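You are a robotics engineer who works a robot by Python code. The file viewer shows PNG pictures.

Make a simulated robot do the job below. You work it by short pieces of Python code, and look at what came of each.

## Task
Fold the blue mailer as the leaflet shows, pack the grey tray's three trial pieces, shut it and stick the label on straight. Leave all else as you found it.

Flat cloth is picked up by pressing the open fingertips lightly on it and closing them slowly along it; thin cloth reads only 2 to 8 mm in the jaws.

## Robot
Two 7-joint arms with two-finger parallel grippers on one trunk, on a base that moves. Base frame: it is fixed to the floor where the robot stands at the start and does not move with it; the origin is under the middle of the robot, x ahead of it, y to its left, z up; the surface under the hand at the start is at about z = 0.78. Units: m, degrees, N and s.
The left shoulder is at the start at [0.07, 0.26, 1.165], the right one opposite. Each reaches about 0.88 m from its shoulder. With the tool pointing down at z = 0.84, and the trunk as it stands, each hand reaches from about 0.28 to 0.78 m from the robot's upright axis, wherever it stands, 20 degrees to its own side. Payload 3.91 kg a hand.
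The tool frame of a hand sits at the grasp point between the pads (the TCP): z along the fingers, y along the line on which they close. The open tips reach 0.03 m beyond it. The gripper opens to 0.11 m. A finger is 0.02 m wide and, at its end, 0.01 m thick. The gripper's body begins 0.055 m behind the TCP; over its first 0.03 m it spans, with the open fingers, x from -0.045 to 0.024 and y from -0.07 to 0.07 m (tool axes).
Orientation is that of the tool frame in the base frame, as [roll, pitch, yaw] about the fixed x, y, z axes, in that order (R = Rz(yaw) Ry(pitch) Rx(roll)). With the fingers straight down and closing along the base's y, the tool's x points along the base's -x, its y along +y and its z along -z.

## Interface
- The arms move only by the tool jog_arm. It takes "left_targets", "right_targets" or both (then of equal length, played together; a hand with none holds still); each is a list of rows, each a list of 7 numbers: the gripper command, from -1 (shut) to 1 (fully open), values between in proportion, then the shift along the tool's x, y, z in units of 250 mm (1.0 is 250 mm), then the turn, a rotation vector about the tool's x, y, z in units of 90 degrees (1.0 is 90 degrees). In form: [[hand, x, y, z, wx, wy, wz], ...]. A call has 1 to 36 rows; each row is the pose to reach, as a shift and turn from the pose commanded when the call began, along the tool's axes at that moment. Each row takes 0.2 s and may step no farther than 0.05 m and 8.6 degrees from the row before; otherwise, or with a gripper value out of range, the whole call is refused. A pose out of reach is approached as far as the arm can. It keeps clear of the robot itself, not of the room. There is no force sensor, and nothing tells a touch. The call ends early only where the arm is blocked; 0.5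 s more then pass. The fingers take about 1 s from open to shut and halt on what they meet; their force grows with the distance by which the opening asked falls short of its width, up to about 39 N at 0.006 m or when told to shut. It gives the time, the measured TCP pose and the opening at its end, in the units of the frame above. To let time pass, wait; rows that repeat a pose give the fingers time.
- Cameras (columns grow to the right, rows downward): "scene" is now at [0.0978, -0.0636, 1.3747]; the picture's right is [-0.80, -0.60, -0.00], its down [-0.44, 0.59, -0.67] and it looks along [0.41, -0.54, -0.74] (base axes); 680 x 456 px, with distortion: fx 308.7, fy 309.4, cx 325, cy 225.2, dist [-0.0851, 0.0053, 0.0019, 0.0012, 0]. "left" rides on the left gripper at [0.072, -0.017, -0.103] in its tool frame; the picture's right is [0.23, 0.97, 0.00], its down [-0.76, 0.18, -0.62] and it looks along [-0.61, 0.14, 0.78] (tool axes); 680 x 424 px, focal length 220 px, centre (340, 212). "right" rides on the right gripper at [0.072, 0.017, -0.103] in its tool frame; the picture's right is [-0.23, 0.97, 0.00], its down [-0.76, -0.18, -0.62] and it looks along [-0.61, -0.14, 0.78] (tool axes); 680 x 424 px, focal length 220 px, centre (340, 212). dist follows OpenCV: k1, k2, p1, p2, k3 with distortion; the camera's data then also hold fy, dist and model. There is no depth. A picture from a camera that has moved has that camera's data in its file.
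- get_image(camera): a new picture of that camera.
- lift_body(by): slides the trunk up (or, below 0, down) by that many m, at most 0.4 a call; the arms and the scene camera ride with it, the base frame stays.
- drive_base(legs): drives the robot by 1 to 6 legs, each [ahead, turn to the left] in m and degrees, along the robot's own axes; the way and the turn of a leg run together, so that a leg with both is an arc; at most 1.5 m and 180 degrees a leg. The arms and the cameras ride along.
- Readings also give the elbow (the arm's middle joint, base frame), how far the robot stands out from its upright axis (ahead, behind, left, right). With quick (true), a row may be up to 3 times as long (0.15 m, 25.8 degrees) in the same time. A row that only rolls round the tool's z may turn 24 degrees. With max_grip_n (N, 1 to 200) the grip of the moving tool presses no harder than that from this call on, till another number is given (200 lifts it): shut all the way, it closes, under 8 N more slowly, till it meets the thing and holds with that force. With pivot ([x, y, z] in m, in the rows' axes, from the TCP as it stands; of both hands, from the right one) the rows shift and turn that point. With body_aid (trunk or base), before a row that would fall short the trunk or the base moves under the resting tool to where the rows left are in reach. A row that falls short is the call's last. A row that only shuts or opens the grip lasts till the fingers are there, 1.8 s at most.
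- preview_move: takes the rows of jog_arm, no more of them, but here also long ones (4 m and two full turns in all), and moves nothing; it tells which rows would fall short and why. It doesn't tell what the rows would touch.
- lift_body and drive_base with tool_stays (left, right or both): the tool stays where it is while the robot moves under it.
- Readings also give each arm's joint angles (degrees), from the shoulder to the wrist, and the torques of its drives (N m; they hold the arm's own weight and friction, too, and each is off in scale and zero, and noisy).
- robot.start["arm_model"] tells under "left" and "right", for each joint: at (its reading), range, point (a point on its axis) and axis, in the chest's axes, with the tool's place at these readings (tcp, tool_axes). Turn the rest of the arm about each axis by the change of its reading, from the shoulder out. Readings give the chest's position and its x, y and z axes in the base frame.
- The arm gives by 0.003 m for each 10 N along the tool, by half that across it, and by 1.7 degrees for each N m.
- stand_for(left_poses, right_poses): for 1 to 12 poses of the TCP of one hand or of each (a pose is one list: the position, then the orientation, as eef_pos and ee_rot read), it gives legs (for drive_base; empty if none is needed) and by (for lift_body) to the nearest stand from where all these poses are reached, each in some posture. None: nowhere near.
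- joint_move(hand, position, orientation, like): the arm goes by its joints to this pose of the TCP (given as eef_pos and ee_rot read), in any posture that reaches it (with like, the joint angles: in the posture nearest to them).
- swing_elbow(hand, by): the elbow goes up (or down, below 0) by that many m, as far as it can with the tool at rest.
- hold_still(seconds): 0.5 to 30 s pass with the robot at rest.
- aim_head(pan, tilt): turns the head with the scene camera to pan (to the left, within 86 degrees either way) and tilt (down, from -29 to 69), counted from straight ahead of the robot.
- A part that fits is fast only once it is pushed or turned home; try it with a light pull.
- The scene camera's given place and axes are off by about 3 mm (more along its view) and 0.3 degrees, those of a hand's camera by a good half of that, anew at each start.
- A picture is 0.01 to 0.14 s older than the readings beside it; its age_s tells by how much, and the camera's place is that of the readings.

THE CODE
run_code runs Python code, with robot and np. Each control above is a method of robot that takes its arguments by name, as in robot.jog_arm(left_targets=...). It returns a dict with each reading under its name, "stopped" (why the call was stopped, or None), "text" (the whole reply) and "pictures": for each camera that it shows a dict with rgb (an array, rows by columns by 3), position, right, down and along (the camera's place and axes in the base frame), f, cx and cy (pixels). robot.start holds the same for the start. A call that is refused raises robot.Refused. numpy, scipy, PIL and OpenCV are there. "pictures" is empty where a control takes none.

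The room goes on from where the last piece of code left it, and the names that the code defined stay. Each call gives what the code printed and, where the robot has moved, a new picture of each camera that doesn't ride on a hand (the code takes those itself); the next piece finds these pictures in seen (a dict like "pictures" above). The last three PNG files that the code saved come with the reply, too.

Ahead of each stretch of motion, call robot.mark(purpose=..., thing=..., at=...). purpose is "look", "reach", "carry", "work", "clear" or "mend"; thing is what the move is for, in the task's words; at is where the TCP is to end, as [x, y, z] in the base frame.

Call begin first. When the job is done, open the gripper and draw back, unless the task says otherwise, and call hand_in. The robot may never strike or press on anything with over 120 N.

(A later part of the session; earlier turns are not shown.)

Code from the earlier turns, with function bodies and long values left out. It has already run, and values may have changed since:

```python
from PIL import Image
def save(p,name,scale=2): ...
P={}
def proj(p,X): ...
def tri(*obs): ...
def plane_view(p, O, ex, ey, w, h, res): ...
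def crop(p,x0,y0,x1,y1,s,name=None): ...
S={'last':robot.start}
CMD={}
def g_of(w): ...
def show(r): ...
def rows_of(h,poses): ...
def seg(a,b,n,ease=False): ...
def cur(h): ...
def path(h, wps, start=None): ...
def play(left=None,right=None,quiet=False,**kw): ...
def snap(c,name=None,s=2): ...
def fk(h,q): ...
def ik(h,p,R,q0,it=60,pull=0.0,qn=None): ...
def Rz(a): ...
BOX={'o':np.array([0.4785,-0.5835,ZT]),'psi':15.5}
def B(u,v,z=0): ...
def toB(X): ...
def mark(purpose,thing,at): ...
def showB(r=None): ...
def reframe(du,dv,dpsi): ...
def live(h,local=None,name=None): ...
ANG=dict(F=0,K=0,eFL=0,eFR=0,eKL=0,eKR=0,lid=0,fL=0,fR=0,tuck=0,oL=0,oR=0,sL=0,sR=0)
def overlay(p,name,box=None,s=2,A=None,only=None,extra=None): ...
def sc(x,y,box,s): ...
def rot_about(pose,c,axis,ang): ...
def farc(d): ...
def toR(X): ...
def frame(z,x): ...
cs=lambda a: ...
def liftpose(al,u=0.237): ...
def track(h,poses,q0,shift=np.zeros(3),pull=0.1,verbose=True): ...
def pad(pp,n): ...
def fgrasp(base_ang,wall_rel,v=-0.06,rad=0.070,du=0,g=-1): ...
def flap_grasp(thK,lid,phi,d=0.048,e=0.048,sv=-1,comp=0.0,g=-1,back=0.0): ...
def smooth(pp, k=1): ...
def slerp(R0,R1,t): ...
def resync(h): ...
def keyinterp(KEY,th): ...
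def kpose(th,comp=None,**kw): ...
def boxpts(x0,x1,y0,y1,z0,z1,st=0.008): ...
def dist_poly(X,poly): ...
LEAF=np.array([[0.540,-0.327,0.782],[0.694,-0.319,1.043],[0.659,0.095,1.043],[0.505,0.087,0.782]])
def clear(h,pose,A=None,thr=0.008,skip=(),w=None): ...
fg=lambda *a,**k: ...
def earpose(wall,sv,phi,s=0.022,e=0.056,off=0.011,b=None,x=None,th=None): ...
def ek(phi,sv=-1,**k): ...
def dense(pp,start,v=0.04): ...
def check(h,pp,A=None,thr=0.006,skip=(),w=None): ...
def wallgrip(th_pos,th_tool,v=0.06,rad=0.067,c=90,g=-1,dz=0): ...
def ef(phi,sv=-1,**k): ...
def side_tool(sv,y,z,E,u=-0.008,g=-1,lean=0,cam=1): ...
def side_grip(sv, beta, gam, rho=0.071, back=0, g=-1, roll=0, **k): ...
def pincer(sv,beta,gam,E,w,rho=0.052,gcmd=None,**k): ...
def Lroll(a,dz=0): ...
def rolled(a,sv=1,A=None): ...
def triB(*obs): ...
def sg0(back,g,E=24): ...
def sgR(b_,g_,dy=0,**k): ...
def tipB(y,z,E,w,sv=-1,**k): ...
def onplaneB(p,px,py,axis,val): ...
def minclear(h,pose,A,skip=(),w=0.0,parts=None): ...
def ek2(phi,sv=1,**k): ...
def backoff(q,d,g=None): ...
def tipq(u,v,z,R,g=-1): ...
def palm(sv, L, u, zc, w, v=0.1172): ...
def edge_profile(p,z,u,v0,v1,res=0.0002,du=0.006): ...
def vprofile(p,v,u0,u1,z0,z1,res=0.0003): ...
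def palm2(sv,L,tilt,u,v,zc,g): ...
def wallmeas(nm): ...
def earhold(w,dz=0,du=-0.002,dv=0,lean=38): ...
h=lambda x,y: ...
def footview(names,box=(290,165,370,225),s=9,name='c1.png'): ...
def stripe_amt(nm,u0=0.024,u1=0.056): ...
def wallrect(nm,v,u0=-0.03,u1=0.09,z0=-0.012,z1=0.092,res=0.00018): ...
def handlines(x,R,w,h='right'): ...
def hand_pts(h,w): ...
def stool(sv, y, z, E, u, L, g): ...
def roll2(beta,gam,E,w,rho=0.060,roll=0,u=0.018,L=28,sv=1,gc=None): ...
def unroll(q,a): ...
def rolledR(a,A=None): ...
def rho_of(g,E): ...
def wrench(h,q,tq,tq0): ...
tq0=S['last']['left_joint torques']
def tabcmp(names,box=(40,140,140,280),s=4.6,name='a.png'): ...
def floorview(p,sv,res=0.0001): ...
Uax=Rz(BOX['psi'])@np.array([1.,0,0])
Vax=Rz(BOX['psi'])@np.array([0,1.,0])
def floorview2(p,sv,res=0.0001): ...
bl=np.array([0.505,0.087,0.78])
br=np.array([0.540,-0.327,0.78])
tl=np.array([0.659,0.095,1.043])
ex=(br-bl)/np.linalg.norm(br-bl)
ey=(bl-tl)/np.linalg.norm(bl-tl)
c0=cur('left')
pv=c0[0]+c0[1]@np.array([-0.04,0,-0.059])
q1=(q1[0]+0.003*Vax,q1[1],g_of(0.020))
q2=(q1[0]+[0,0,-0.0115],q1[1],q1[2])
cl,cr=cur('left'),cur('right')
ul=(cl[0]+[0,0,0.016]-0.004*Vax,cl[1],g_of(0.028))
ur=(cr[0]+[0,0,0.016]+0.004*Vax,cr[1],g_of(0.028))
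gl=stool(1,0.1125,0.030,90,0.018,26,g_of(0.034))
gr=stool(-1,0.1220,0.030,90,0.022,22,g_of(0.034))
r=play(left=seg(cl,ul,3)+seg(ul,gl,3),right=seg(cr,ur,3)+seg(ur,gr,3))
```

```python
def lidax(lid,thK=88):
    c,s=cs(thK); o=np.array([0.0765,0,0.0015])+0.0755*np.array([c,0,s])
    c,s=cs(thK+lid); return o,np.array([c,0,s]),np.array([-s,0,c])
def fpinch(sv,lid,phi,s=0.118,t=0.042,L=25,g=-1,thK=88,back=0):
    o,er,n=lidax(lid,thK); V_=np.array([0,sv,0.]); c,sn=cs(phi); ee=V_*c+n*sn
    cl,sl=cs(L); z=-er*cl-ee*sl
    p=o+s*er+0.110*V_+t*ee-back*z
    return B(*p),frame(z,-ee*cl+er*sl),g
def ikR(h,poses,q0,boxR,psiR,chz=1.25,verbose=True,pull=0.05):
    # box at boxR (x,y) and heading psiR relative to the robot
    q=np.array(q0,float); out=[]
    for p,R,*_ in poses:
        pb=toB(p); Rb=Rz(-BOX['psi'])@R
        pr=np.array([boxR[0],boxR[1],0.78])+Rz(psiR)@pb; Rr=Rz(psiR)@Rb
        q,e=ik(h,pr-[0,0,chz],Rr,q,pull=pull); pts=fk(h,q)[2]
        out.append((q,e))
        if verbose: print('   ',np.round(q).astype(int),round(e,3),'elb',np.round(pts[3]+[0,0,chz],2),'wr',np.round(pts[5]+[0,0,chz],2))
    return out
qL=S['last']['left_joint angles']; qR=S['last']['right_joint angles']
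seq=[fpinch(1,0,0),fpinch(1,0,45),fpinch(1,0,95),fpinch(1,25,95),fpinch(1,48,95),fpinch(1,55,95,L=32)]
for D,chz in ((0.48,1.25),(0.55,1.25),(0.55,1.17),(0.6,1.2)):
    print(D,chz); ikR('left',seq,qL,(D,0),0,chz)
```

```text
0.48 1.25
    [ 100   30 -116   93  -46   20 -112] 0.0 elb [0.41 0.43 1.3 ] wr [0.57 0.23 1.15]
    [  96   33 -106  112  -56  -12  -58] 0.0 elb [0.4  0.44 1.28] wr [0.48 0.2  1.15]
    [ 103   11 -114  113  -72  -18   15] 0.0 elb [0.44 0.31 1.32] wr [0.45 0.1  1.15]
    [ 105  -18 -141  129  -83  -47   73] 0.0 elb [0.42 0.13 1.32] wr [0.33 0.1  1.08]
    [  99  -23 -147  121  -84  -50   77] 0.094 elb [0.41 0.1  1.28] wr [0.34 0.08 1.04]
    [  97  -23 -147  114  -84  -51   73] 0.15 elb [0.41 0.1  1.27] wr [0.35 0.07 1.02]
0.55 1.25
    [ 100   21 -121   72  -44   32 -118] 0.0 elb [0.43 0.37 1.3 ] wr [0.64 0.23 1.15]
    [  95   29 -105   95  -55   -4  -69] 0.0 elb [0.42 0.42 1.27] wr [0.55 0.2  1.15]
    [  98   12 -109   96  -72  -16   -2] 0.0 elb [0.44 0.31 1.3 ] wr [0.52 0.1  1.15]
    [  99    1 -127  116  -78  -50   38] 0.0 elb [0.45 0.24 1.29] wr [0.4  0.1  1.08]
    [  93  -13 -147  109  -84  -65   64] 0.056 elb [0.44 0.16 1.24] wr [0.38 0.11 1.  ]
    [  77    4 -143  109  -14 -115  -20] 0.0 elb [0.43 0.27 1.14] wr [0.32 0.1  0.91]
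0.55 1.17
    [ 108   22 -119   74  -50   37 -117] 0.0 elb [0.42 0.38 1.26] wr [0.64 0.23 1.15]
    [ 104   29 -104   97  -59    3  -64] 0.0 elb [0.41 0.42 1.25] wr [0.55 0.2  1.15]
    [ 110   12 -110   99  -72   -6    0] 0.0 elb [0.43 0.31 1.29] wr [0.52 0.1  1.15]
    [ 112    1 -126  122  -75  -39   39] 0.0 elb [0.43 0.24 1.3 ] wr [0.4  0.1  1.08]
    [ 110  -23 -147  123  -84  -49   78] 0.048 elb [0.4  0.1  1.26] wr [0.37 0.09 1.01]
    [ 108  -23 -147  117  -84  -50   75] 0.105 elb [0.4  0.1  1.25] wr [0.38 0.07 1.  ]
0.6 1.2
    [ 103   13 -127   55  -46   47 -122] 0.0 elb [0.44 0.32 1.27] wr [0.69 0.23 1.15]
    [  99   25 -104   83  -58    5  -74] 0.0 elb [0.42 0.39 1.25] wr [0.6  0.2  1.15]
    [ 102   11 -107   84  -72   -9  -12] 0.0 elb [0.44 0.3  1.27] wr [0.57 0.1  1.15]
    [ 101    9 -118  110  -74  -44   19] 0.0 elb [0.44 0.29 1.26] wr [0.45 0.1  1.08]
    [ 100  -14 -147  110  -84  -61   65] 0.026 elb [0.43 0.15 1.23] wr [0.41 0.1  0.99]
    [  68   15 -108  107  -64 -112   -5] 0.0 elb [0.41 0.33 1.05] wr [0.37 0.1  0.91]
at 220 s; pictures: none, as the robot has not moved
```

```python
rng=np.array(robot.start['arm_model']['left']['range'])
def margin(q): return np.minimum(q-rng[:,0],rng[:,1]-q).min()
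def best_post(h,pose,boxR,psiR,chz,n=30,top=3):
    rs=np.random.RandomState(0); out=[]
    for i in range(n):
        q0=rs.uniform(rng[:,0],rng[:,1])*0.8
        q,e=ikR(h,[pose]*3,q0,boxR,psiR,chz,False,pull=0.1)[-1]
        if e<1e-3 and not any(np.abs(q-o).max()<12 for o in out): out.append(q)
    out.sort(key=lambda q:-margin(q))
    for q in out[:top]: print('   ',np.round(q).astype(int),'m',round(margin(q)),'elb',np.round(fk(h,q)[2][3]+[0,0,chz],2))
    return out
for D,chz in ((0.5,1.25),(0.55,1.25),(0.55,1.15),(0.6,1.15),(0.6,1.08)):
    print(D,chz); o=best_post('left',fpinch(1,48,95),(D,0),0,chz,n=20)
    if o: print(' back:'); ikR('left',seq[4::-1],o[0],(D,0),0,chz)
```

```text
0.5 1.25
    [ -9  -5 -41 122  53 -32 153] m 18 elb [0.04 0.21 0.88]
    [  56   21 -100  122  -50 -114  -27] m 1 elb [0.37 0.37 1.04]
 back:
    [ -9  -5 -41 122  53 -32 153] 0.0 elb [0.04 0.21 0.88] wr [0.29 0.1  0.97]
    [  6 -23 -29 123  84 -52 109] 0.026 elb [0.13 0.1  0.91] wr [0.35 0.1  1.05]
    [ 21 -23 -17 103  84 -66 111] 0.115 elb [0.22 0.1  0.94] wr [0.45 0.11 1.05]
    [  24  -14   -1  111    7 -115  135] 0.03 elb [0.25 0.17 0.93] wr [0.49 0.19 1.12]
    [  33  -21   18   93   -6 -115   92] 0.074 elb [0.29 0.13 0.97] wr [0.56 0.21 1.09]
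0.55 1.25
    [ -3  -8 -35 116  47 -34 157] m 15 elb [0.08 0.19 0.88]
    [  63   20 -104  115  -51 -105  -22] m 10 elb [0.39 0.36 1.08]
 back:
    [ -3  -8 -35 116  47 -34 157] 0.0 elb [0.08 0.19 0.88] wr [0.34 0.1  0.97]
    [ 15 -23 -25 114  84 -56 111] 0.017 elb [0.19 0.1  0.93] wr [0.4  0.1  1.06]
    [ 34 -23 -13  85  84 -69 114] 0.095 elb [0.29 0.11 0.98] wr [0.53 0.11 1.08]
    [  34  -16    6   99    0 -115  137] 0.006 elb [0.3  0.16 0.97] wr [0.55 0.2  1.15]
    [  45  -16   15   76    8 -115   84] 0.042 elb [0.35 0.16 1.01] wr [0.63 0.22 1.12]
0.55 1.15
    [  50   24  -71  128  -49 -107  -55] m 8 elb [0.35 0.39 0.93]
    [  6 -17 -37 128  69 -44 126] m 6 elb [0.13 0.13 0.8 ]
 back:
    [  51   24  -73  128  -47 -107  -55] 0.0 elb [0.35 0.39 0.93] wr [0.34 0.1  0.97]
    [  36    9  -39  125   -8 -111 -129] 0.0 elb [0.31 0.3  0.86] wr [0.4  0.1  1.08]
    [  38  -10  -13  105  -16 -115 -146] 0.054 elb [0.32 0.19 0.88] wr [0.51 0.11 1.1 ]
    [  51  -23   26   84  -60 -115 -172] 0.095 elb [0.36 0.12 0.95] wr [0.59 0.15 1.11]
    [  68  -23   41   48  -84 -115 -172] 0.167 elb [0.41 0.13 1.04] wr [0.65 0.1  1.12]
0.6 1.15
    [ 62  25 -82 120 -42 -98 -51] m 17 elb [0.39 0.39 0.99]
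    [ 13 -13 -35 119  66 -48 137] m 10 elb [0.18 0.16 0.8 ]
 back:
    [ 63  25 -83 120 -41 -98 -51] 0.0 elb [0.39 0.4  0.99] wr [0.39 0.1  0.97]
    [  36    3  -29  116  -19 -105 -128] 0.0 elb [0.31 0.27 0.86] wr [0.45 0.1  1.08]
    [  46  -10  -13   93  -12 -115 -149] 0.026 elb [0.36 0.19 0.91] wr [0.57 0.1  1.13]
    [  59  -23   38   73  -67 -115 -172] 0.058 elb [0.39 0.13 0.99] wr [0.62 0.17 1.12]
    [  68  -23   42   50  -84 -115 -172] 0.157 elb [0.41 0.13 1.04] wr [0.65 0.11 1.13]
0.6 1.08
    [  73   28  -94  126    4 -101  -86] m 14 elb [0.4  0.41 0.98]
    [  49   21  -54  126  -42 -101  -78] m 14 elb [0.36 0.37 0.86]
    [ 22 -23 -31 125  84 -50 109] m 0 elb [0.22 0.1  0.77]
 back:
    [  71   28  -91  126    1 -101  -86] 0.0 elb [0.4  0.41 0.97] wr [0.39 0.1  0.97]
    [  53   11  -49  117   23 -115 -148] 0.0 elb [0.38 0.31 0.87] wr [0.45 0.1  1.08]
    [  52   -5  -22   93    9 -115 -161] 0.058 elb [0.38 0.21 0.87] wr [0.57 0.11 1.1 ]
    [  65  -23   36   71  -62 -115 -172] 0.082 elb [0.4  0.13 0.96] wr [0.63 0.16 1.11]
    [  91   -1   47    2  -84 -115 -172] 0.059 elb [0.45 0.28 1.11] wr [0.69 0.2  1.16]
at 220 s; pictures: none, as the robot has not moved
```

```python
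seq=[fpinch(1,0,0,0.122,0.048,15),fpinch(1,0,45,0.122,0.048,15),fpinch(1,0,95,0.122,0.048,15),fpinch(1,22,95,0.122,0.048,15),fpinch(1,35,95,0.122,0.048,15),fpinch(1,44,95,0.122,0.048,15)]
for D,chz in ((0.55,1.25),(0.55,1.32),(0.59,1.25),(0.59,1.18),(0.62,1.25)):
    print(D,chz); ikR('left',seq,qL,(D,0),0,chz)
crop(P['s2'],160,250,300,400,8,'a.png'); crop(P['l2'],260,40,410,230,6,'b.png')
```

```text
0.55 1.25
    [ 102   16 -123   70  -52   30 -119] 0.0 elb [0.44 0.34 1.31] wr [0.64 0.21 1.16]
    [  99   23 -108   89  -62    4  -67] 0.0 elb [0.43 0.38 1.29] wr [0.57 0.18 1.16]
    [ 100   12 -109   90  -71   -3   -7] 0.0 elb [0.44 0.31 1.31] wr [0.54 0.1  1.17]
    [  99    9 -118  113  -71  -35   19] 0.0 elb [0.44 0.3  1.3 ] wr [0.43 0.1  1.11]
    [  98   -3 -132  118  -79  -52   47] 0.0 elb [0.45 0.22 1.28] wr [0.38 0.1  1.06]
    [  97  -17 -147  117  -84  -56   70] 0.009 elb [0.43 0.13 1.27] wr [0.36 0.1  1.02]
0.55 1.32
    [  95   15 -125   66  -48   28 -120] 0.0 elb [0.44 0.33 1.34] wr [0.64 0.21 1.16]
    [  90   22 -108   85  -59   -1  -72] 0.0 elb [0.43 0.38 1.31] wr [0.57 0.18 1.16]
    [  90   12 -107   85  -71  -12  -12] 0.0 elb [0.45 0.31 1.31] wr [0.54 0.1  1.17]
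    [  86   11 -115  106  -71  -45   11] 0.0 elb [0.44 0.31 1.28] wr [0.43 0.1  1.11]
    [  83    4 -125  108  -81  -63   33] 0.0 elb [0.44 0.26 1.26] wr [0.38 0.1  1.06]
    [  84  -13 -147  106  -84  -64   63] 0.006 elb [0.43 0.16 1.26] wr [0.36 0.1  1.02]
0.59 1.25
    [ 101   10 -129   55  -51   40 -124] 0.0 elb [0.44 0.3  1.3 ] wr [0.68 0.21 1.16]
    [  97   19 -108   77  -62    9  -75] 0.0 elb [0.44 0.36 1.29] wr [0.61 0.18 1.16]
    [  98   10 -108   78  -72   -2  -17] 0.0 elb [0.45 0.29 1.29] wr [0.58 0.1  1.17]
    [  96   12 -113  104  -70  -35    7] 0.0 elb [0.44 0.31 1.28] wr [0.47 0.1  1.11]
    [  93    7 -122  110  -75  -54   25] 0.0 elb [0.45 0.28 1.26] wr [0.42 0.1  1.06]
    [  93   -5 -136  110  -84  -62   50] 0.0 elb [0.45 0.21 1.25] wr [0.39 0.1  1.02]
0.59 1.18
    [ 108   10 -129   56  -55   45 -124] 0.0 elb [0.44 0.3  1.28] wr [0.68 0.21 1.16]
    [ 105   19 -109   78  -65   15  -73] 0.0 elb [0.43 0.36 1.27] wr [0.61 0.18 1.16]
    [ 107    9 -110   80  -73    7  -14] 0.0 elb [0.43 0.29 1.28] wr [0.58 0.1  1.17]
    [ 107   12 -114  109  -70  -25   11] 0.0 elb [0.43 0.31 1.28] wr [0.47 0.1  1.11]
    [ 106    5 -124  117  -74  -44   31] 0.0 elb [0.44 0.27 1.27] wr [0.42 0.1  1.06]
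    [ 105   -8 -137  119  -81  -53   55] 0.0 elb [0.43 0.19 1.26] wr [0.39 0.1  1.02]
0.62 1.25
    [  98    3 -138   40  -47   52 -125] 0.0 elb [0.45 0.26 1.28] wr [0.71 0.21 1.16]
    [  96   15 -108   66  -63   12  -81] 0.0 elb [0.44 0.33 1.28] wr [0.64 0.18 1.16]
    [  96    7 -106   67  -73   -1  -25] 0.0 elb [0.45 0.28 1.28] wr [0.61 0.1  1.17]
    [  93   13 -109   97  -68  -34   -2] 0.0 elb [0.44 0.32 1.26] wr [0.5  0.1  1.11]
    [  89   12 -114  104  -71  -55    9] 0.0 elb [0.45 0.31 1.23] wr [0.45 0.1  1.06]
    [  83    9 -115  105  -79  -69   19] 0.0 elb [0.44 0.29 1.19] wr [0.42 0.1  1.02]
at 220 s; pictures: a.png, b.png
```

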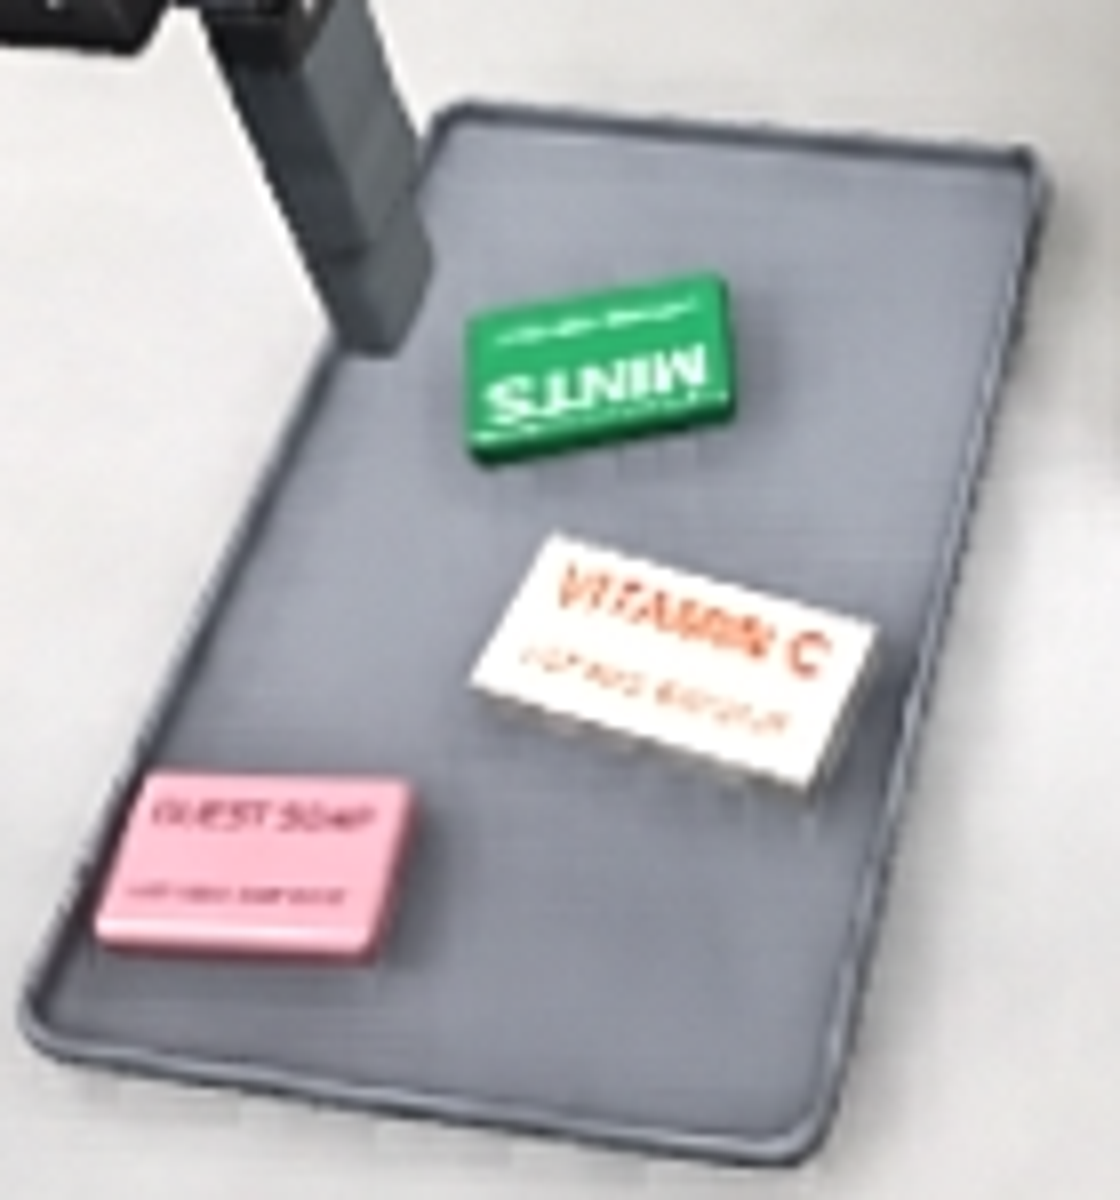

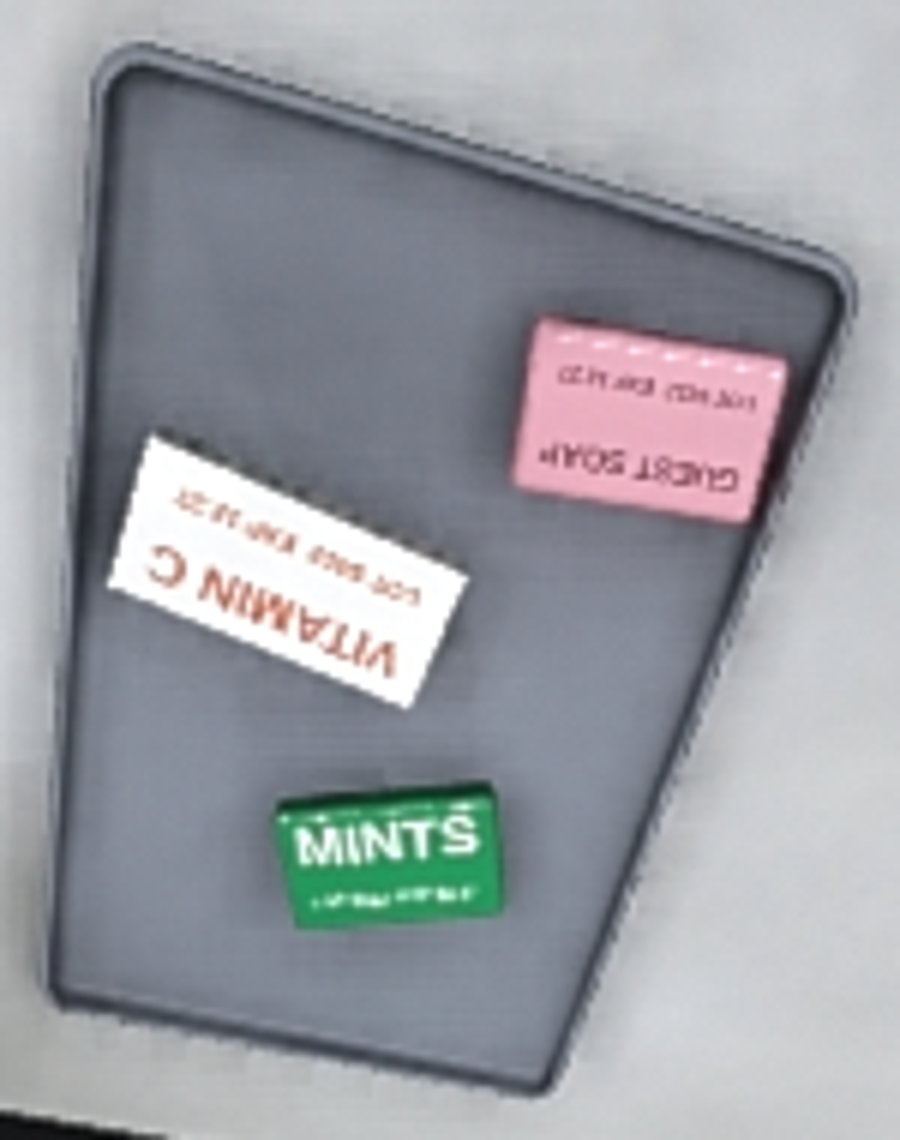

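```python
bs=(160,250,300,400); bl_=(260,40,410,230)
C={'soap':[((147,772),(752,524)),((414,772),(508,488)),((372,945),(535,316)),((94,935),(792,358))],
   'vit':[((553,533),(410,710)),((880,626),(106,586)),((808,786),(152,433)),((470,686),(470,577))],
   'mint':[((468,312),(297,930)),((728,266),(503,916)),((733,405),(496,794)),((467,448),(277,812))],
   'tray':[((445,95),(555,1100)),((1048,148),(45,1005)),((830,1165),(98,35)),((8,1045),(868,258))]}
PC={}
for k,v in C.items():
    X=np.array([tri((P['s2'],*sc(*a,bs,8)),(P['l2'],*sc(*b,bl_,6)))[0] for a,b in v]); PC[k]=X
    print(k,np.round(X,3).tolist(),'c',np.round(X.mean(0),4),'sides',np.round(np.linalg.norm(X-np.roll(X,-1,0),axis=1),3))
    d=(X[0]-X[1])+(X[3]-X[2]); print('   long axis az',np.degrees(np.arctan2(d[1],d[0])))
crop(P['s2'],250,165,310,225,16,'a.png')
for n in P:
    if n.startswith('s') and 'dist' in P[n]:
        uv=proj(P[n],[0.86,0.2,0.83])
        if 0<uv[0]<680 and 0<uv[1]<456 and n in('scene','s1','s2','s3','s4','s_now'): print(n,np.round(uv))
```

```text
soap [[0.387, 0.321, 0.813], [0.393, 0.253, 0.815], [0.351, 0.25, 0.812], [0.345, 0.315, 0.815]] c [0.3689 0.2845 0.8136] sides [0.068 0.041 0.066 0.042]
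   long axis az 95.33941735766936
vit [[0.463, 0.24, 0.812], [0.447, 0.148, 0.809], [0.403, 0.157, 0.807], [0.42, 0.249, 0.809]] c [0.4331 0.1984 0.8092] sides [0.093 0.045 0.093 0.044]
   long axis az 79.68670942629073
mint [[0.443, 0.219, 0.952], [0.731, 0.324, 0.535], [0.624, 0.288, 0.593], [0.418, 0.212, 0.943]] c [0.5538 0.2609 0.7554] sides [0.517 0.127 0.413 0.027]
   long axis az -159.8881741125083
tray [[0.617, 0.327, 0.799], [0.614, 0.133, 0.799], [0.321, 0.136, 0.792], [0.32, 0.327, 0.81]] c [0.4679 0.2308 0.8001] sides [0.194 0.293 0.192 0.298]
   long axis az 89.66108337507399
s1 [282. 197.]
s2 [282. 197.]
s4 [138. 122.]
s_now [139. 124.]
at 220 s; pictures: a.png
```

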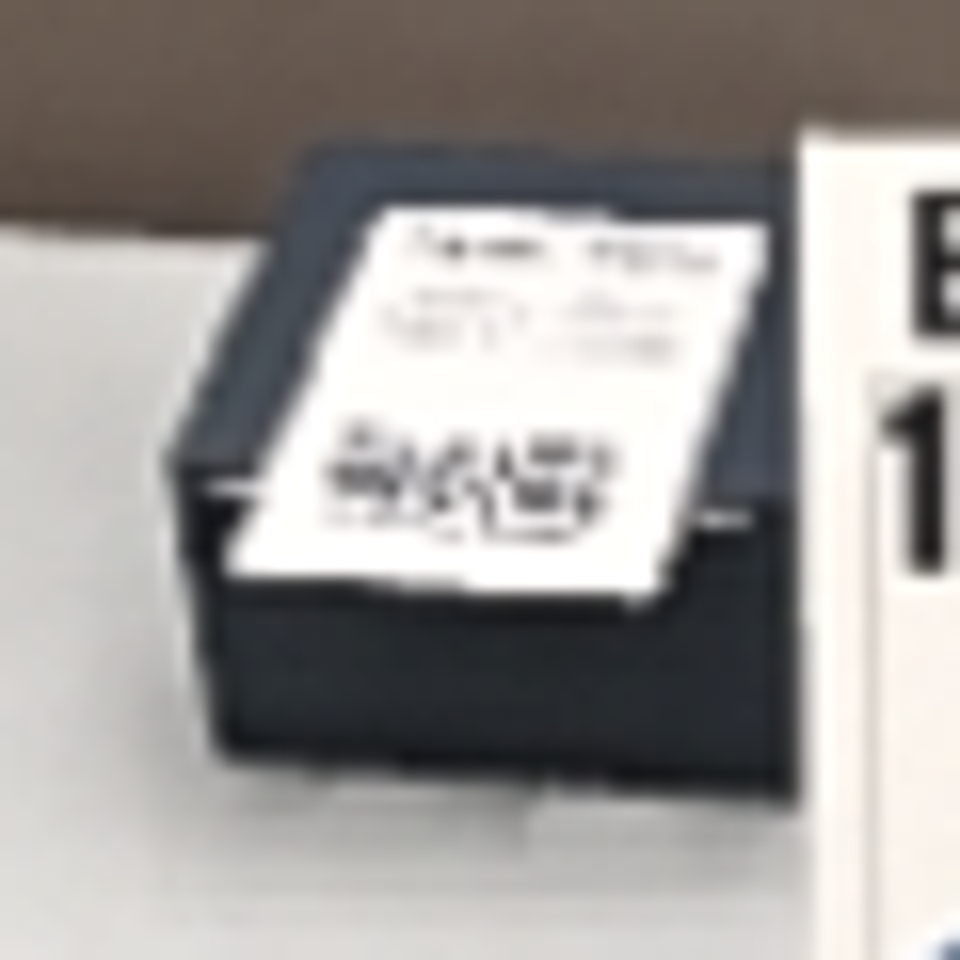

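```python
reframe(0.0025,-0.0036,0)
cl,cr=cur('left'),cur('right')
sl=(cl[0],cl[1],-1); sr=(cr[0],cr[1],-1)
up=np.array([0,0,0.06])
mark('carry','blue mailer: take it by its side walls to the tray',cr[0]+up)
r=play(left=[sl],right=[sr],max_grip_n=20,quiet=True)
showB()
r=play(left=seg(sl,(sl[0]+up,sl[1],-1),4,True),right=seg(sr,(sr[0]+up,sr[1],-1),4,True))
showB()
snap('left','l_c1'); 
print(np.round(toR(BOX['o']),4),BOX['psi']-r['robot x, y, heading'][2])
```

```text
B left tcp [ 10.3 117.   58.5] tip [ 23.5 117.1  31.5] errB [ 0.3  0.9 -1.1] w 0.0094
  B right tcp [  17.1 -117.5   57.9] tip [  28.3 -117.7   30.1] errB [ 1.   0.9 -2. ] w 0.0093
t 223.5 stopped None
  left [0.4153, -0.5058, 0.8975] [-179.6, -25.9, 16.2] w 0.0094 err mm [-0.2  1.3 -2.1] deg [0.3 0.2 0.2]
     q [90.8, 9.9, -116.1, 113.0, -73.3, -34.1, 16.8] tq [27.5, -2.28, 10.98, 0.98, 0.75, -0.93, 0.14] elb [0.3234, -0.328, 1.2433]
  right [0.4874, -0.7292, 0.8961] [179.8, -22.0, 16.1] w 0.0092 err mm [ 0.8  1.4 -3.8] deg [-0.2 -0.1 -0.1]
     q [91.2, 17.0, -115.2, 110.2, -65.6, -29.3, -1.5] tq [25.83, -2.09, 10.66, 1.51, 1.09, -0.59, -0.1] elb [0.4617, -0.9551, 1.2451]
  base [-0.0446, -0.7252, 13.4] chest [-0.0435, -0.7243, 1.2517] out [0.567, 0.284, 0.371, 0.413]
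  B left tcp [ 10.1 117.4 117.5] tip [ 23.2 117.6  90.5] errB [ 0.1  1.3 -2.1] w 0.0094
  B right tcp [  17.2 -117.3  116.1] tip [  28.5 -117.4   88.3] errB [ 1.2  1.1 -3.8] w 0.0092
[ 0.4937 -0.0109  0.78  ] 2.7498827759051974
at 224 s; pictures: scene, l_c1.png
```

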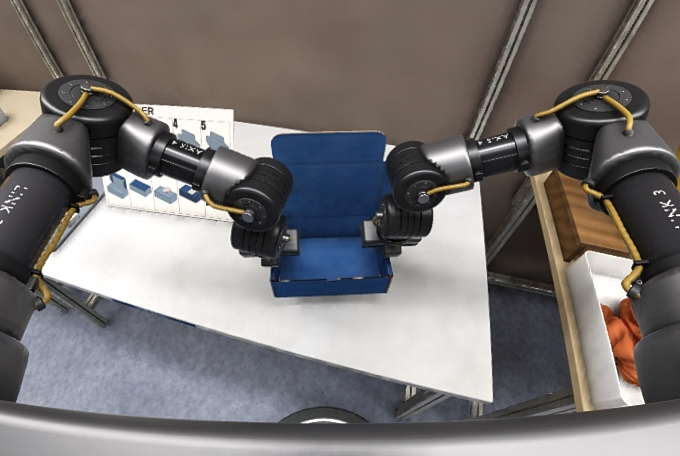

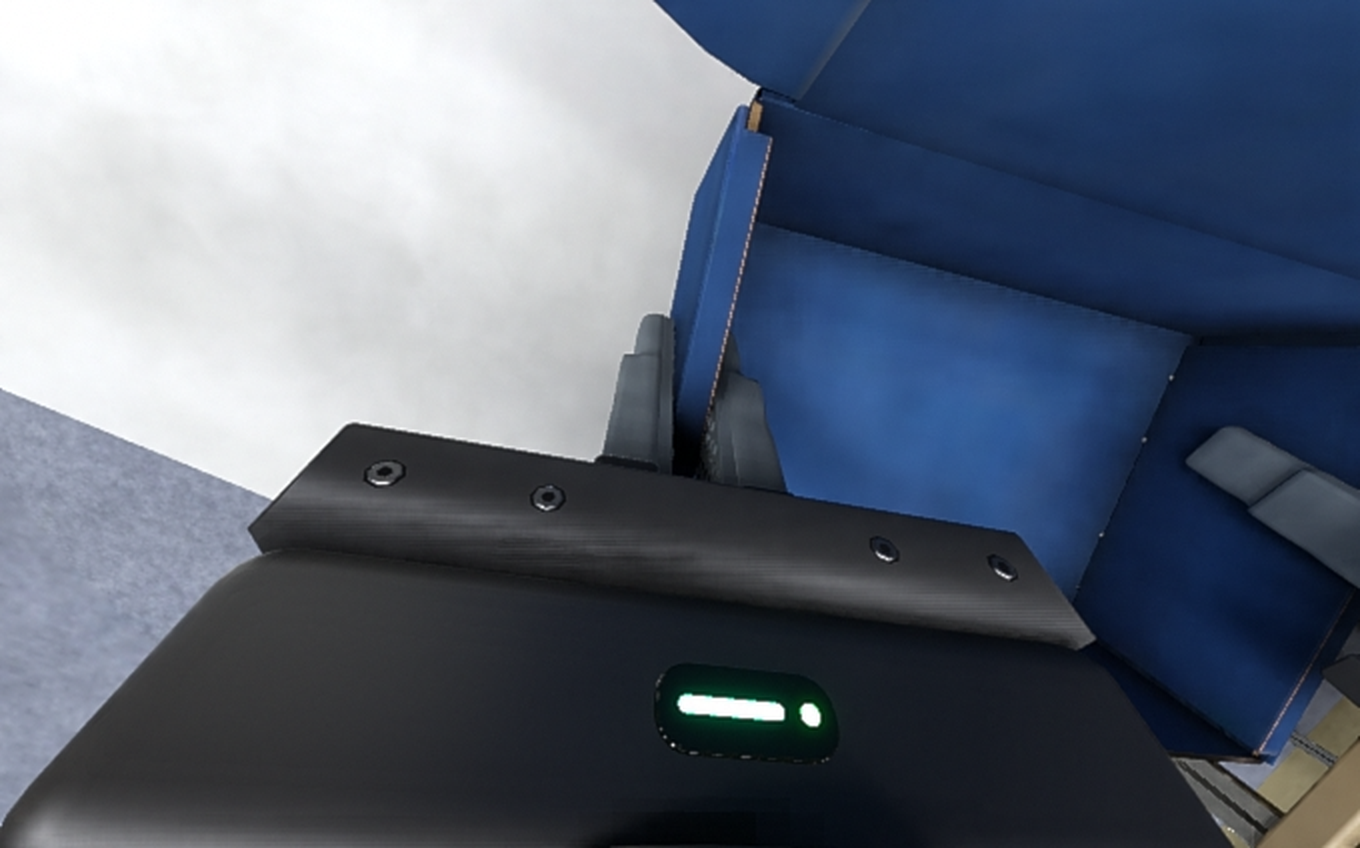

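```python
def drive(legs,carry_box=False,**kw):
    b0=np.array(S['last']['robot x, y, heading'],float)
    r=robot.drive_base(legs=legs,**kw); S['last']=r
    b1=np.array(r['robot x, y, heading'],float); Q=Rz(b1[2]-b0[2])
    T=lambda X: np.array([b1[0],b1[1],0])+Q@(X-np.array([b0[0],b0[1],0]))
    for h_ in CMD:
        if kw.get('tool_stays') in (h_,'both'): continue
        CMD[h_]=(T(CMD[h_][0]),Q@CMD[h_][1])
    if carry_box: BOX['o']=T(BOX['o']); BOX['psi']+=b1[2]-b0[2]
    if r['stopped']: print(r['text'])
    show(r); return r
b0=np.array(S['last']['robot x, y, heading']); tg=np.array([-0.215,-0.045])
d=tg-b0[:2]; az=np.degrees(np.arctan2(d[1],d[0]))
legs=[[0,round(az-b0[2],1)],[round(float(np.linalg.norm(d)),3),0],[0,round(-az-1.5,1)]]
print(legs)
mark('carry','blue mailer: take it to the tray',[0.30,-0.17,0.90])
r=drive([[float(a),float(b)] for a,b in legs],carry_box=True)
print(BOX)
```

```text
[[0, np.float64(90.7)], [0.701, 0], [0, np.float64(-105.6)]]
t 235.8 stopped None
  left [0.2631, 0.0471, 0.8979] [-179.4, -25.9, 3.2] w 0.0094 err mm [-1.1  2.5 -1.7] deg [0.5 0.1 0.3]
     q [91.4, 9.7, -116.4, 113.4, -73.3, -33.6, 17.2] tq [27.21, -2.07, 10.93, 0.47, 0.68, -1.04, 0.14] elb [0.213, 0.2358, 1.245]
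  right [0.2845, -0.1858, 0.8956] [180.0, -21.8, 3.4] w 0.0092 err mm [ 1.4  3.5 -4.3] deg [-0.   0.2  0.3]
     q [92.4, 16.7, -116.5, 110.5, -64.5, -28.5, -1.2] tq [25.93, -1.67, 9.86, 1.37, 1.05, -0.65, 0.08] elb [0.2097, -0.4022, 1.2521]
  base [-0.2332, -0.0645, 0.4] chest [-0.2319, -0.0632, 1.2501] out [0.567, 0.284, 0.37, 0.412]
{'o': array([ 0.26060919, -0.07191875,  0.78      ]), 'psi': np.float64(3.1498827759051977)}
at 236 s; pictures: scene
```

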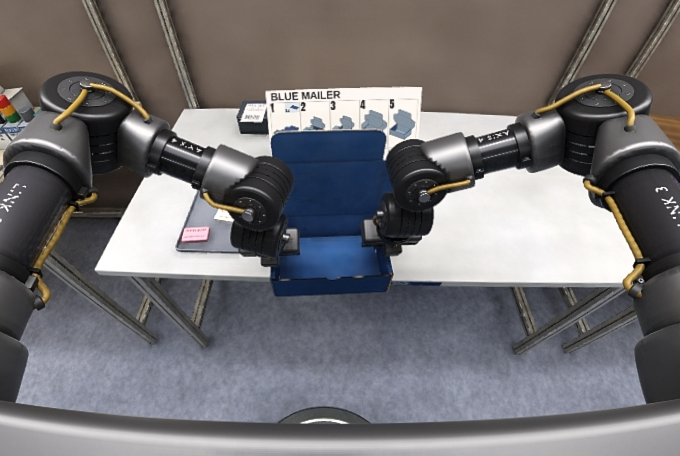

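```python
p=seen['scene']; P['s60']=p
print('soap proj',np.round(proj(p,PC['soap'].mean(0)),1),'leaf',np.round(proj(p,LEAF[1:3]),1))
cl,cr=cur('left'),cur('right')
o0=BOX['o'].copy(); ps0=BOX['psi']; o1=np.array([0.376,-0.066,0.78]); ps1=0.4
def carried(q,t,dz):
    Q=Rz((ps1-ps0)*t); return (o0+(o1-o0)*t+Q@(q[0]-o0)+[0,0,dz],Q@q[1],q[2])
prof=[(0.15,0),(0.4,-0.002),(0.65,-0.008),(0.85,-0.02),(0.96,-0.036),(1,-0.05),(1,-0.057),(1,-0.060)]
Lp=[carried(cl,*k) for k in prof]; Rp_=[carried(cr,*k) for k in prof]
mark('carry','blue mailer: set it down beside the tray',Rp_[-1][0])
r=play(left=Lp,right=Rp_)
BOX['o']=o1; BOX['psi']=ps1; Uax=Rz(ps1)@np.array([1.,0,0]); Vax=Rz(ps1)@np.array([0,1.,0])
showB()
snap('right','r60'); snap('left','l60')
```

```text
soap proj [194.9 231.8] leaf [[422.2  86.6]
 [268.   91.7]]
t 237.8 stopped None
  left [0.3805, 0.0545, 0.8389] [-179.6, -26.2, 0.9] w 0.0094 err mm [-4.7  4.3 -0.7] deg [ 0.4 -0.2  0.7]
     q [84.3, 11.0, -118.0, 82.3, -52.4, -26.8, -19.4] tq [29.91, -4.21, 9.98, 0.84, 0.98, -0.02, 0.09] elb [0.2078, 0.247, 1.199]
  right [0.3939, -0.181, 0.8381] [179.9, -21.9, 1.0] w 0.0092 err mm [ 1.   3.3 -1.8] deg [-0.1  0.1  0.6]
     q [84.9, 11.5, -118.0, 78.2, -52.1, -19.4, -23.6] tq [27.68, -2.31, 8.24, 1.64, 0.89, 0.27, 0.03] elb [0.2145, -0.367, 1.2035]
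  base [-0.2333, -0.0645, 0.4] chest [-0.2333, -0.0637, 1.2526] out [0.676, 0.284, 0.383, 0.388]
  B left tcp [  5.3 120.5  58.9] tip [ 18.6 120.8  32. ] errB [-4.6  4.4 -0.7] w 0.0094
  B right tcp [  17.1 -115.1   58.1] tip [  28.3 -115.1   30.3] errB [ 1.   3.3 -1.8] w 0.0092
at 238 s; pictures: scene, r60.png, l60.png
```

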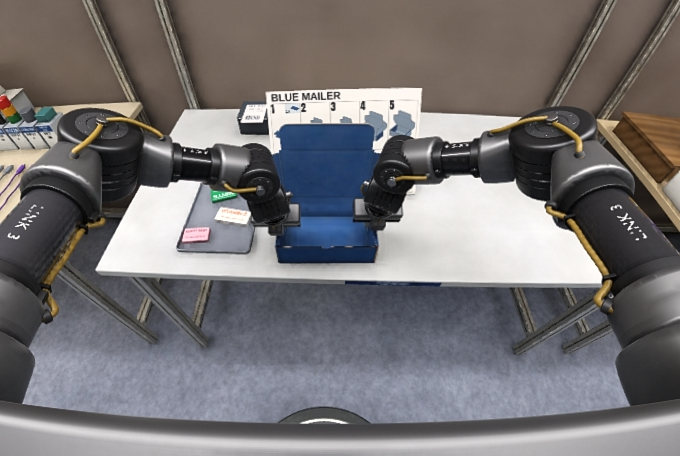

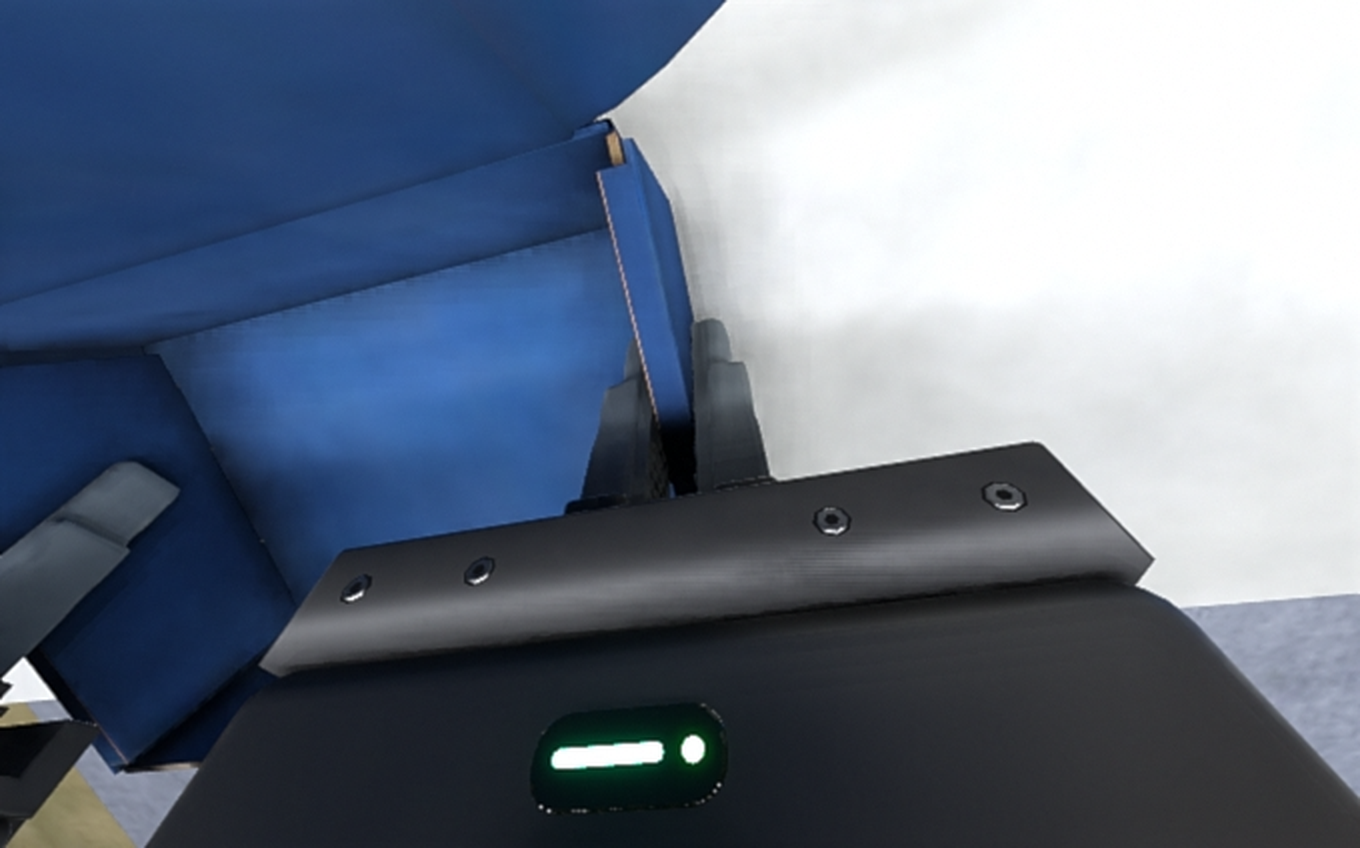

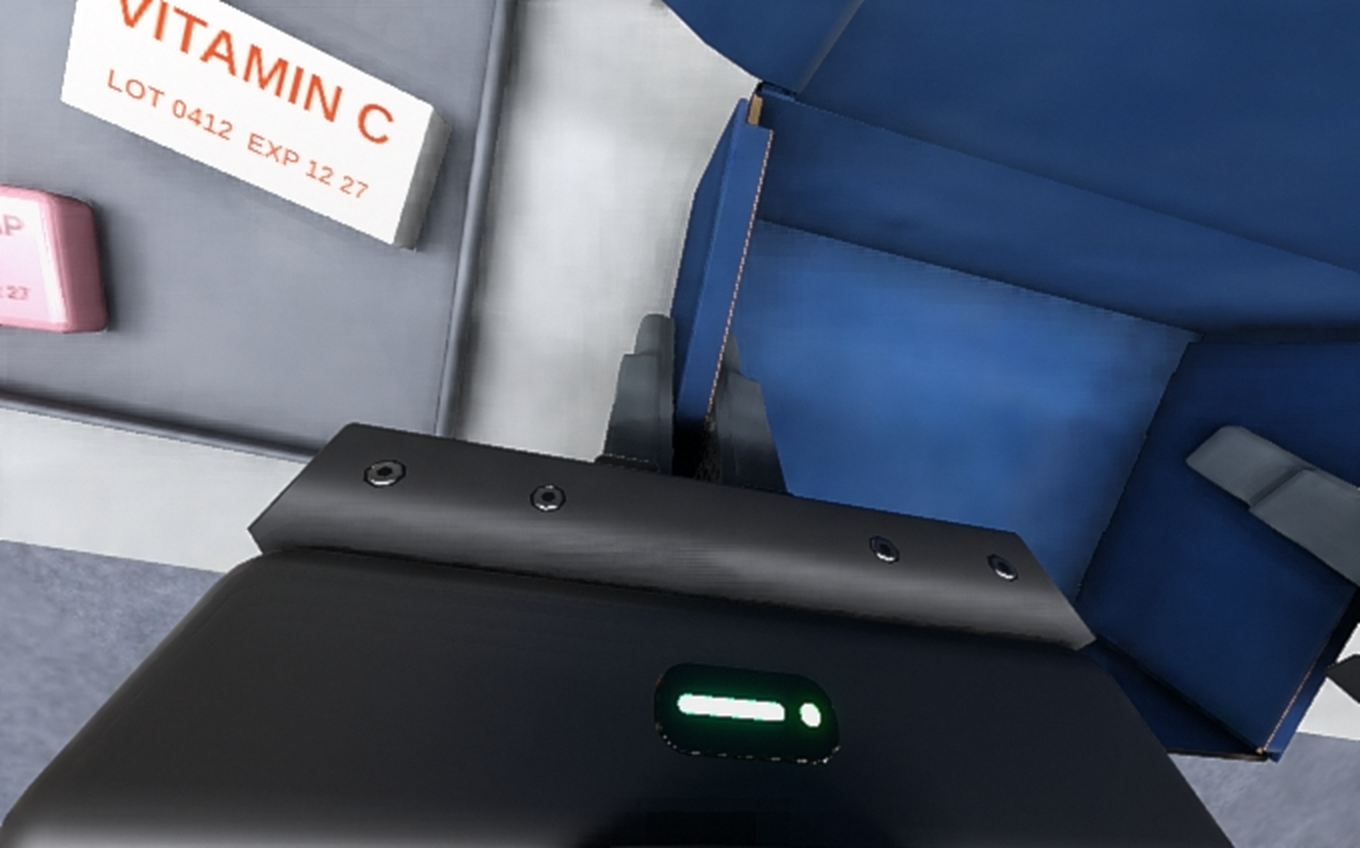

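```python
reframe(-0.002,0.003,0.8); Uax=Rz(BOX['psi'])@np.array([1.,0,0]); Vax=Rz(BOX['psi'])@np.array([0,1.,0])
C['mint']=[((468,312),(503,916)),((728,266),(297,930)),((733,405),(277,812)),((467,448),(496,794))]
X=np.array([tri((P['s2'],*sc(*a,bs,8)),(P['l2'],*sc(*b,bl_,6)))[0] for a,b in C['mint']]); PC['mint']=X
print(np.round(X,3),X.mean(0),np.round(np.linalg.norm(X-np.roll(X,-1,0),axis=1),3))
def az_of(X): d=(X[0]-X[1])+(X[3]-X[2]); return np.degrees(np.arctan2(d[1],d[0]))
print({k:az_of(v) for k,v in PC.items()})
def gpose(x,y,zt,c,L=16,g=0):
    # tip centre at (x,y), lowest tip corner at zt, camera side at azimuth c, top leaning away from the camera side
    cc,sc_=cs(c); cl,sl=cs(L); z=np.array([sl*cc,sl*sc_,-cl]); xx=np.array([cl*cc,cl*sc_,sl]); R=np.array([xx,np.cross(z,xx),z]).T
    return np.array([x,y,zt+0.01*sl])-0.03*z-0.003*np.array([cc,sc_,0])*-1,R,g
ANG.update(K=86.5,lid=0)
cl,cr=cur('left'),cur('right')
so=PC['soap'].mean(0); gs=gpose(so[0],so[1],0.792,az_of(PC['soap'])-180,g=g_of(0.062))
hovL=backoff(gs,0.075)
oL=(cl[0],cl[1],g_of(0.034)); oR=(cr[0],cr[1],g_of(0.034))
upL=(oL[0]+np.array([-0.02,0.002,0.072]),oL[1],g_of(0.04))
pathL=[oL]+smooth(path('left',[upL,(upL[0]+[-0.005,0.05,0.02],slerp(upL[1],hovL[1],0.2),g_of(0.05)),hovL],start=oL),1)
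hovR=fpinch(-1,0,0,0.122,0.048,15,g_of(0.04),thK=86.5,back=0.075)
upR=(oR[0]+np.array([-0.02,-0.002,0.072]),oR[1],g_of(0.04))
midR=(B(-0.005,-0.185,0.245),slerp(upR[1],hovR[1],0.55),g_of(0.04))
pathR=[oR]+smooth(path('right',[upR,midR,(hovR[0]+[-0.025,0,0.012],slerp(upR[1],hovR[1],0.9),None),hovR],start=oR),1)
print(len(pathL),len(pathR))
check('left',pathL,thr=0.01); print('R'); check('right',pathR,thr=0.01)
print(robot.preview_move(left_targets=rows_of('left',pad(pathL,len(pathR))),right_targets=rows_of('right',pad(pathR,len(pathL))))['text'])
overlay(seen['scene'],'a.png',(240,110,420,280),6)
```

```text
[[0.526 0.284 0.816]
 [0.556 0.218 0.805]
 [0.512 0.205 0.803]
 [0.485 0.271 0.812]] [0.51991546 0.24453854 0.80907258] [0.073 0.046 0.072 0.043]
{'soap': np.float64(95.33941735766936), 'vit': np.float64(79.68670942629073), 'mint': np.float64(113.34410476655921), 'tray': np.float64(89.66108337507399)}
16 17
  row 0 ['f-/eFL 9', 'f-/eKL 8', 'f-/oL 10']
R
  row 0 ['f-/iR 9']
  row 1 ['f-/iR 10']
every row is in reach
at 238 s; pictures: scene, a.png
```

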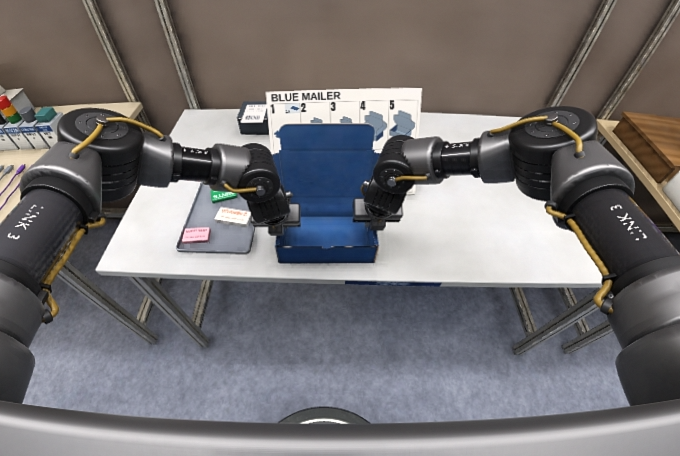

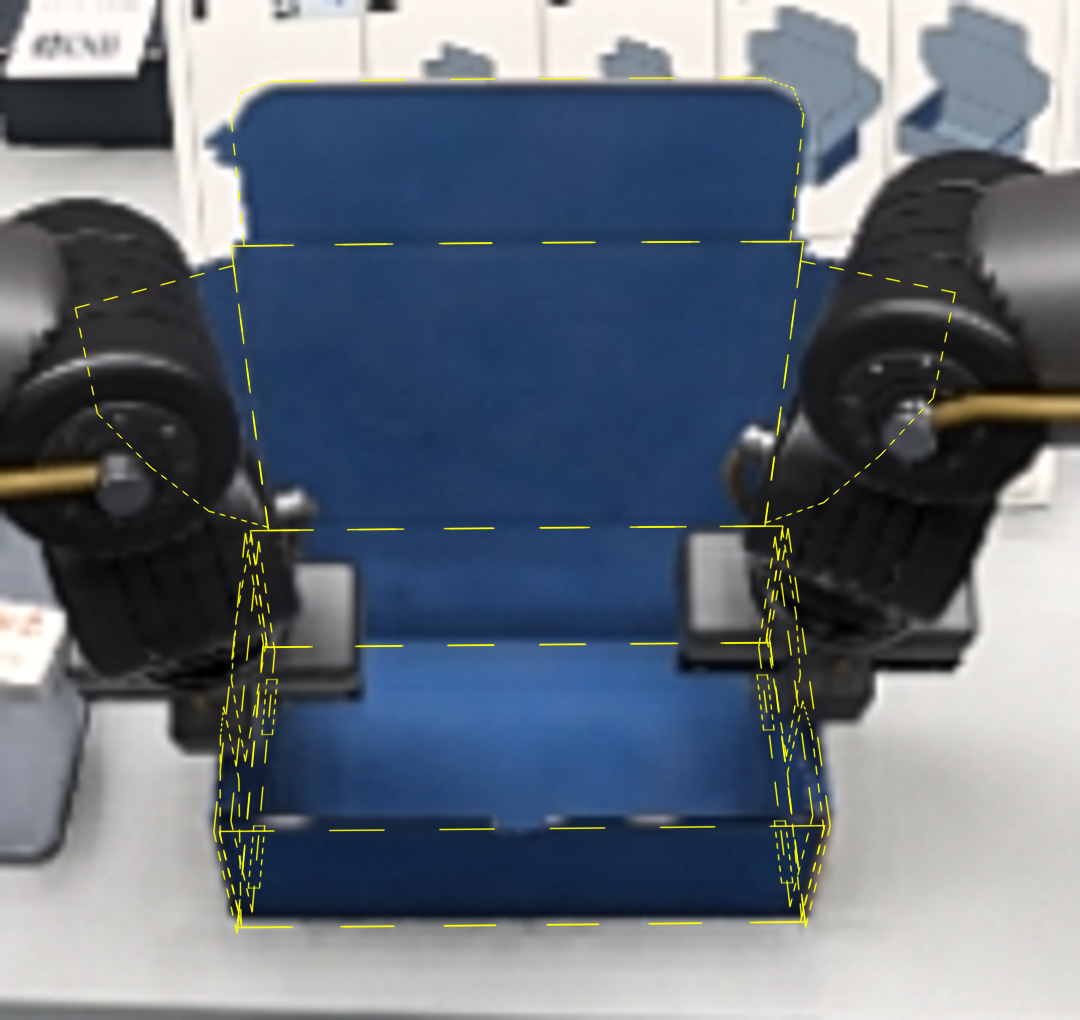

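```python
mark('reach','guest soap in the grey tray',gs[0])
r=play(left=pathL,right=pathR)
x,R=live('left',name='l61'); xr,Rr=live('right',name='r61')
```

```text
t 242.3 stopped None
  left [0.3642, 0.3148, 0.894] [-179.6, -16.2, -84.3] w 0.0622 err mm [-2.3  4.5 -1.7] deg [-0.2 -0.4  0.5]
     q [94.9, 40.4, -125.8, 72.7, -47.9, 24.7, -136.4] tq [28.97, -1.96, 7.34, -2.12, 0.34, 0.25, 0.17] elb [0.1396, 0.4292, 1.2575]
  right [0.4724, -0.2319, 1.0482] [-175.9, -15.3, 90.3] w 0.04 err mm [ 1.7  6.5 -2.7] deg [0.3 0.5 0.2]
     q [105.0, 2.8, -144.0, 39.4, -47.5, 63.1, -125.6] tq [32.38, -0.54, 2.54, -6.6, 0.45, 0.13, -0.03] elb [0.2127, -0.3191, 1.3252]
  base [-0.2333, -0.0645, 0.4] chest [-0.2332, -0.0633, 1.25] out [0.773, 0.284, 0.566, 0.339]
  live left tcp [ -3.8 377.7 113.7] err [-4.1  4.2 -2. ] [-0.1 -0.2  0.4] 
  live right tcp [  95.3 -171.7  269.5] err [ 2.3  5.7 -1.4] [0.6 0.5 0.2]
at 242 s; pictures: scene, l61.png, r61.png
```

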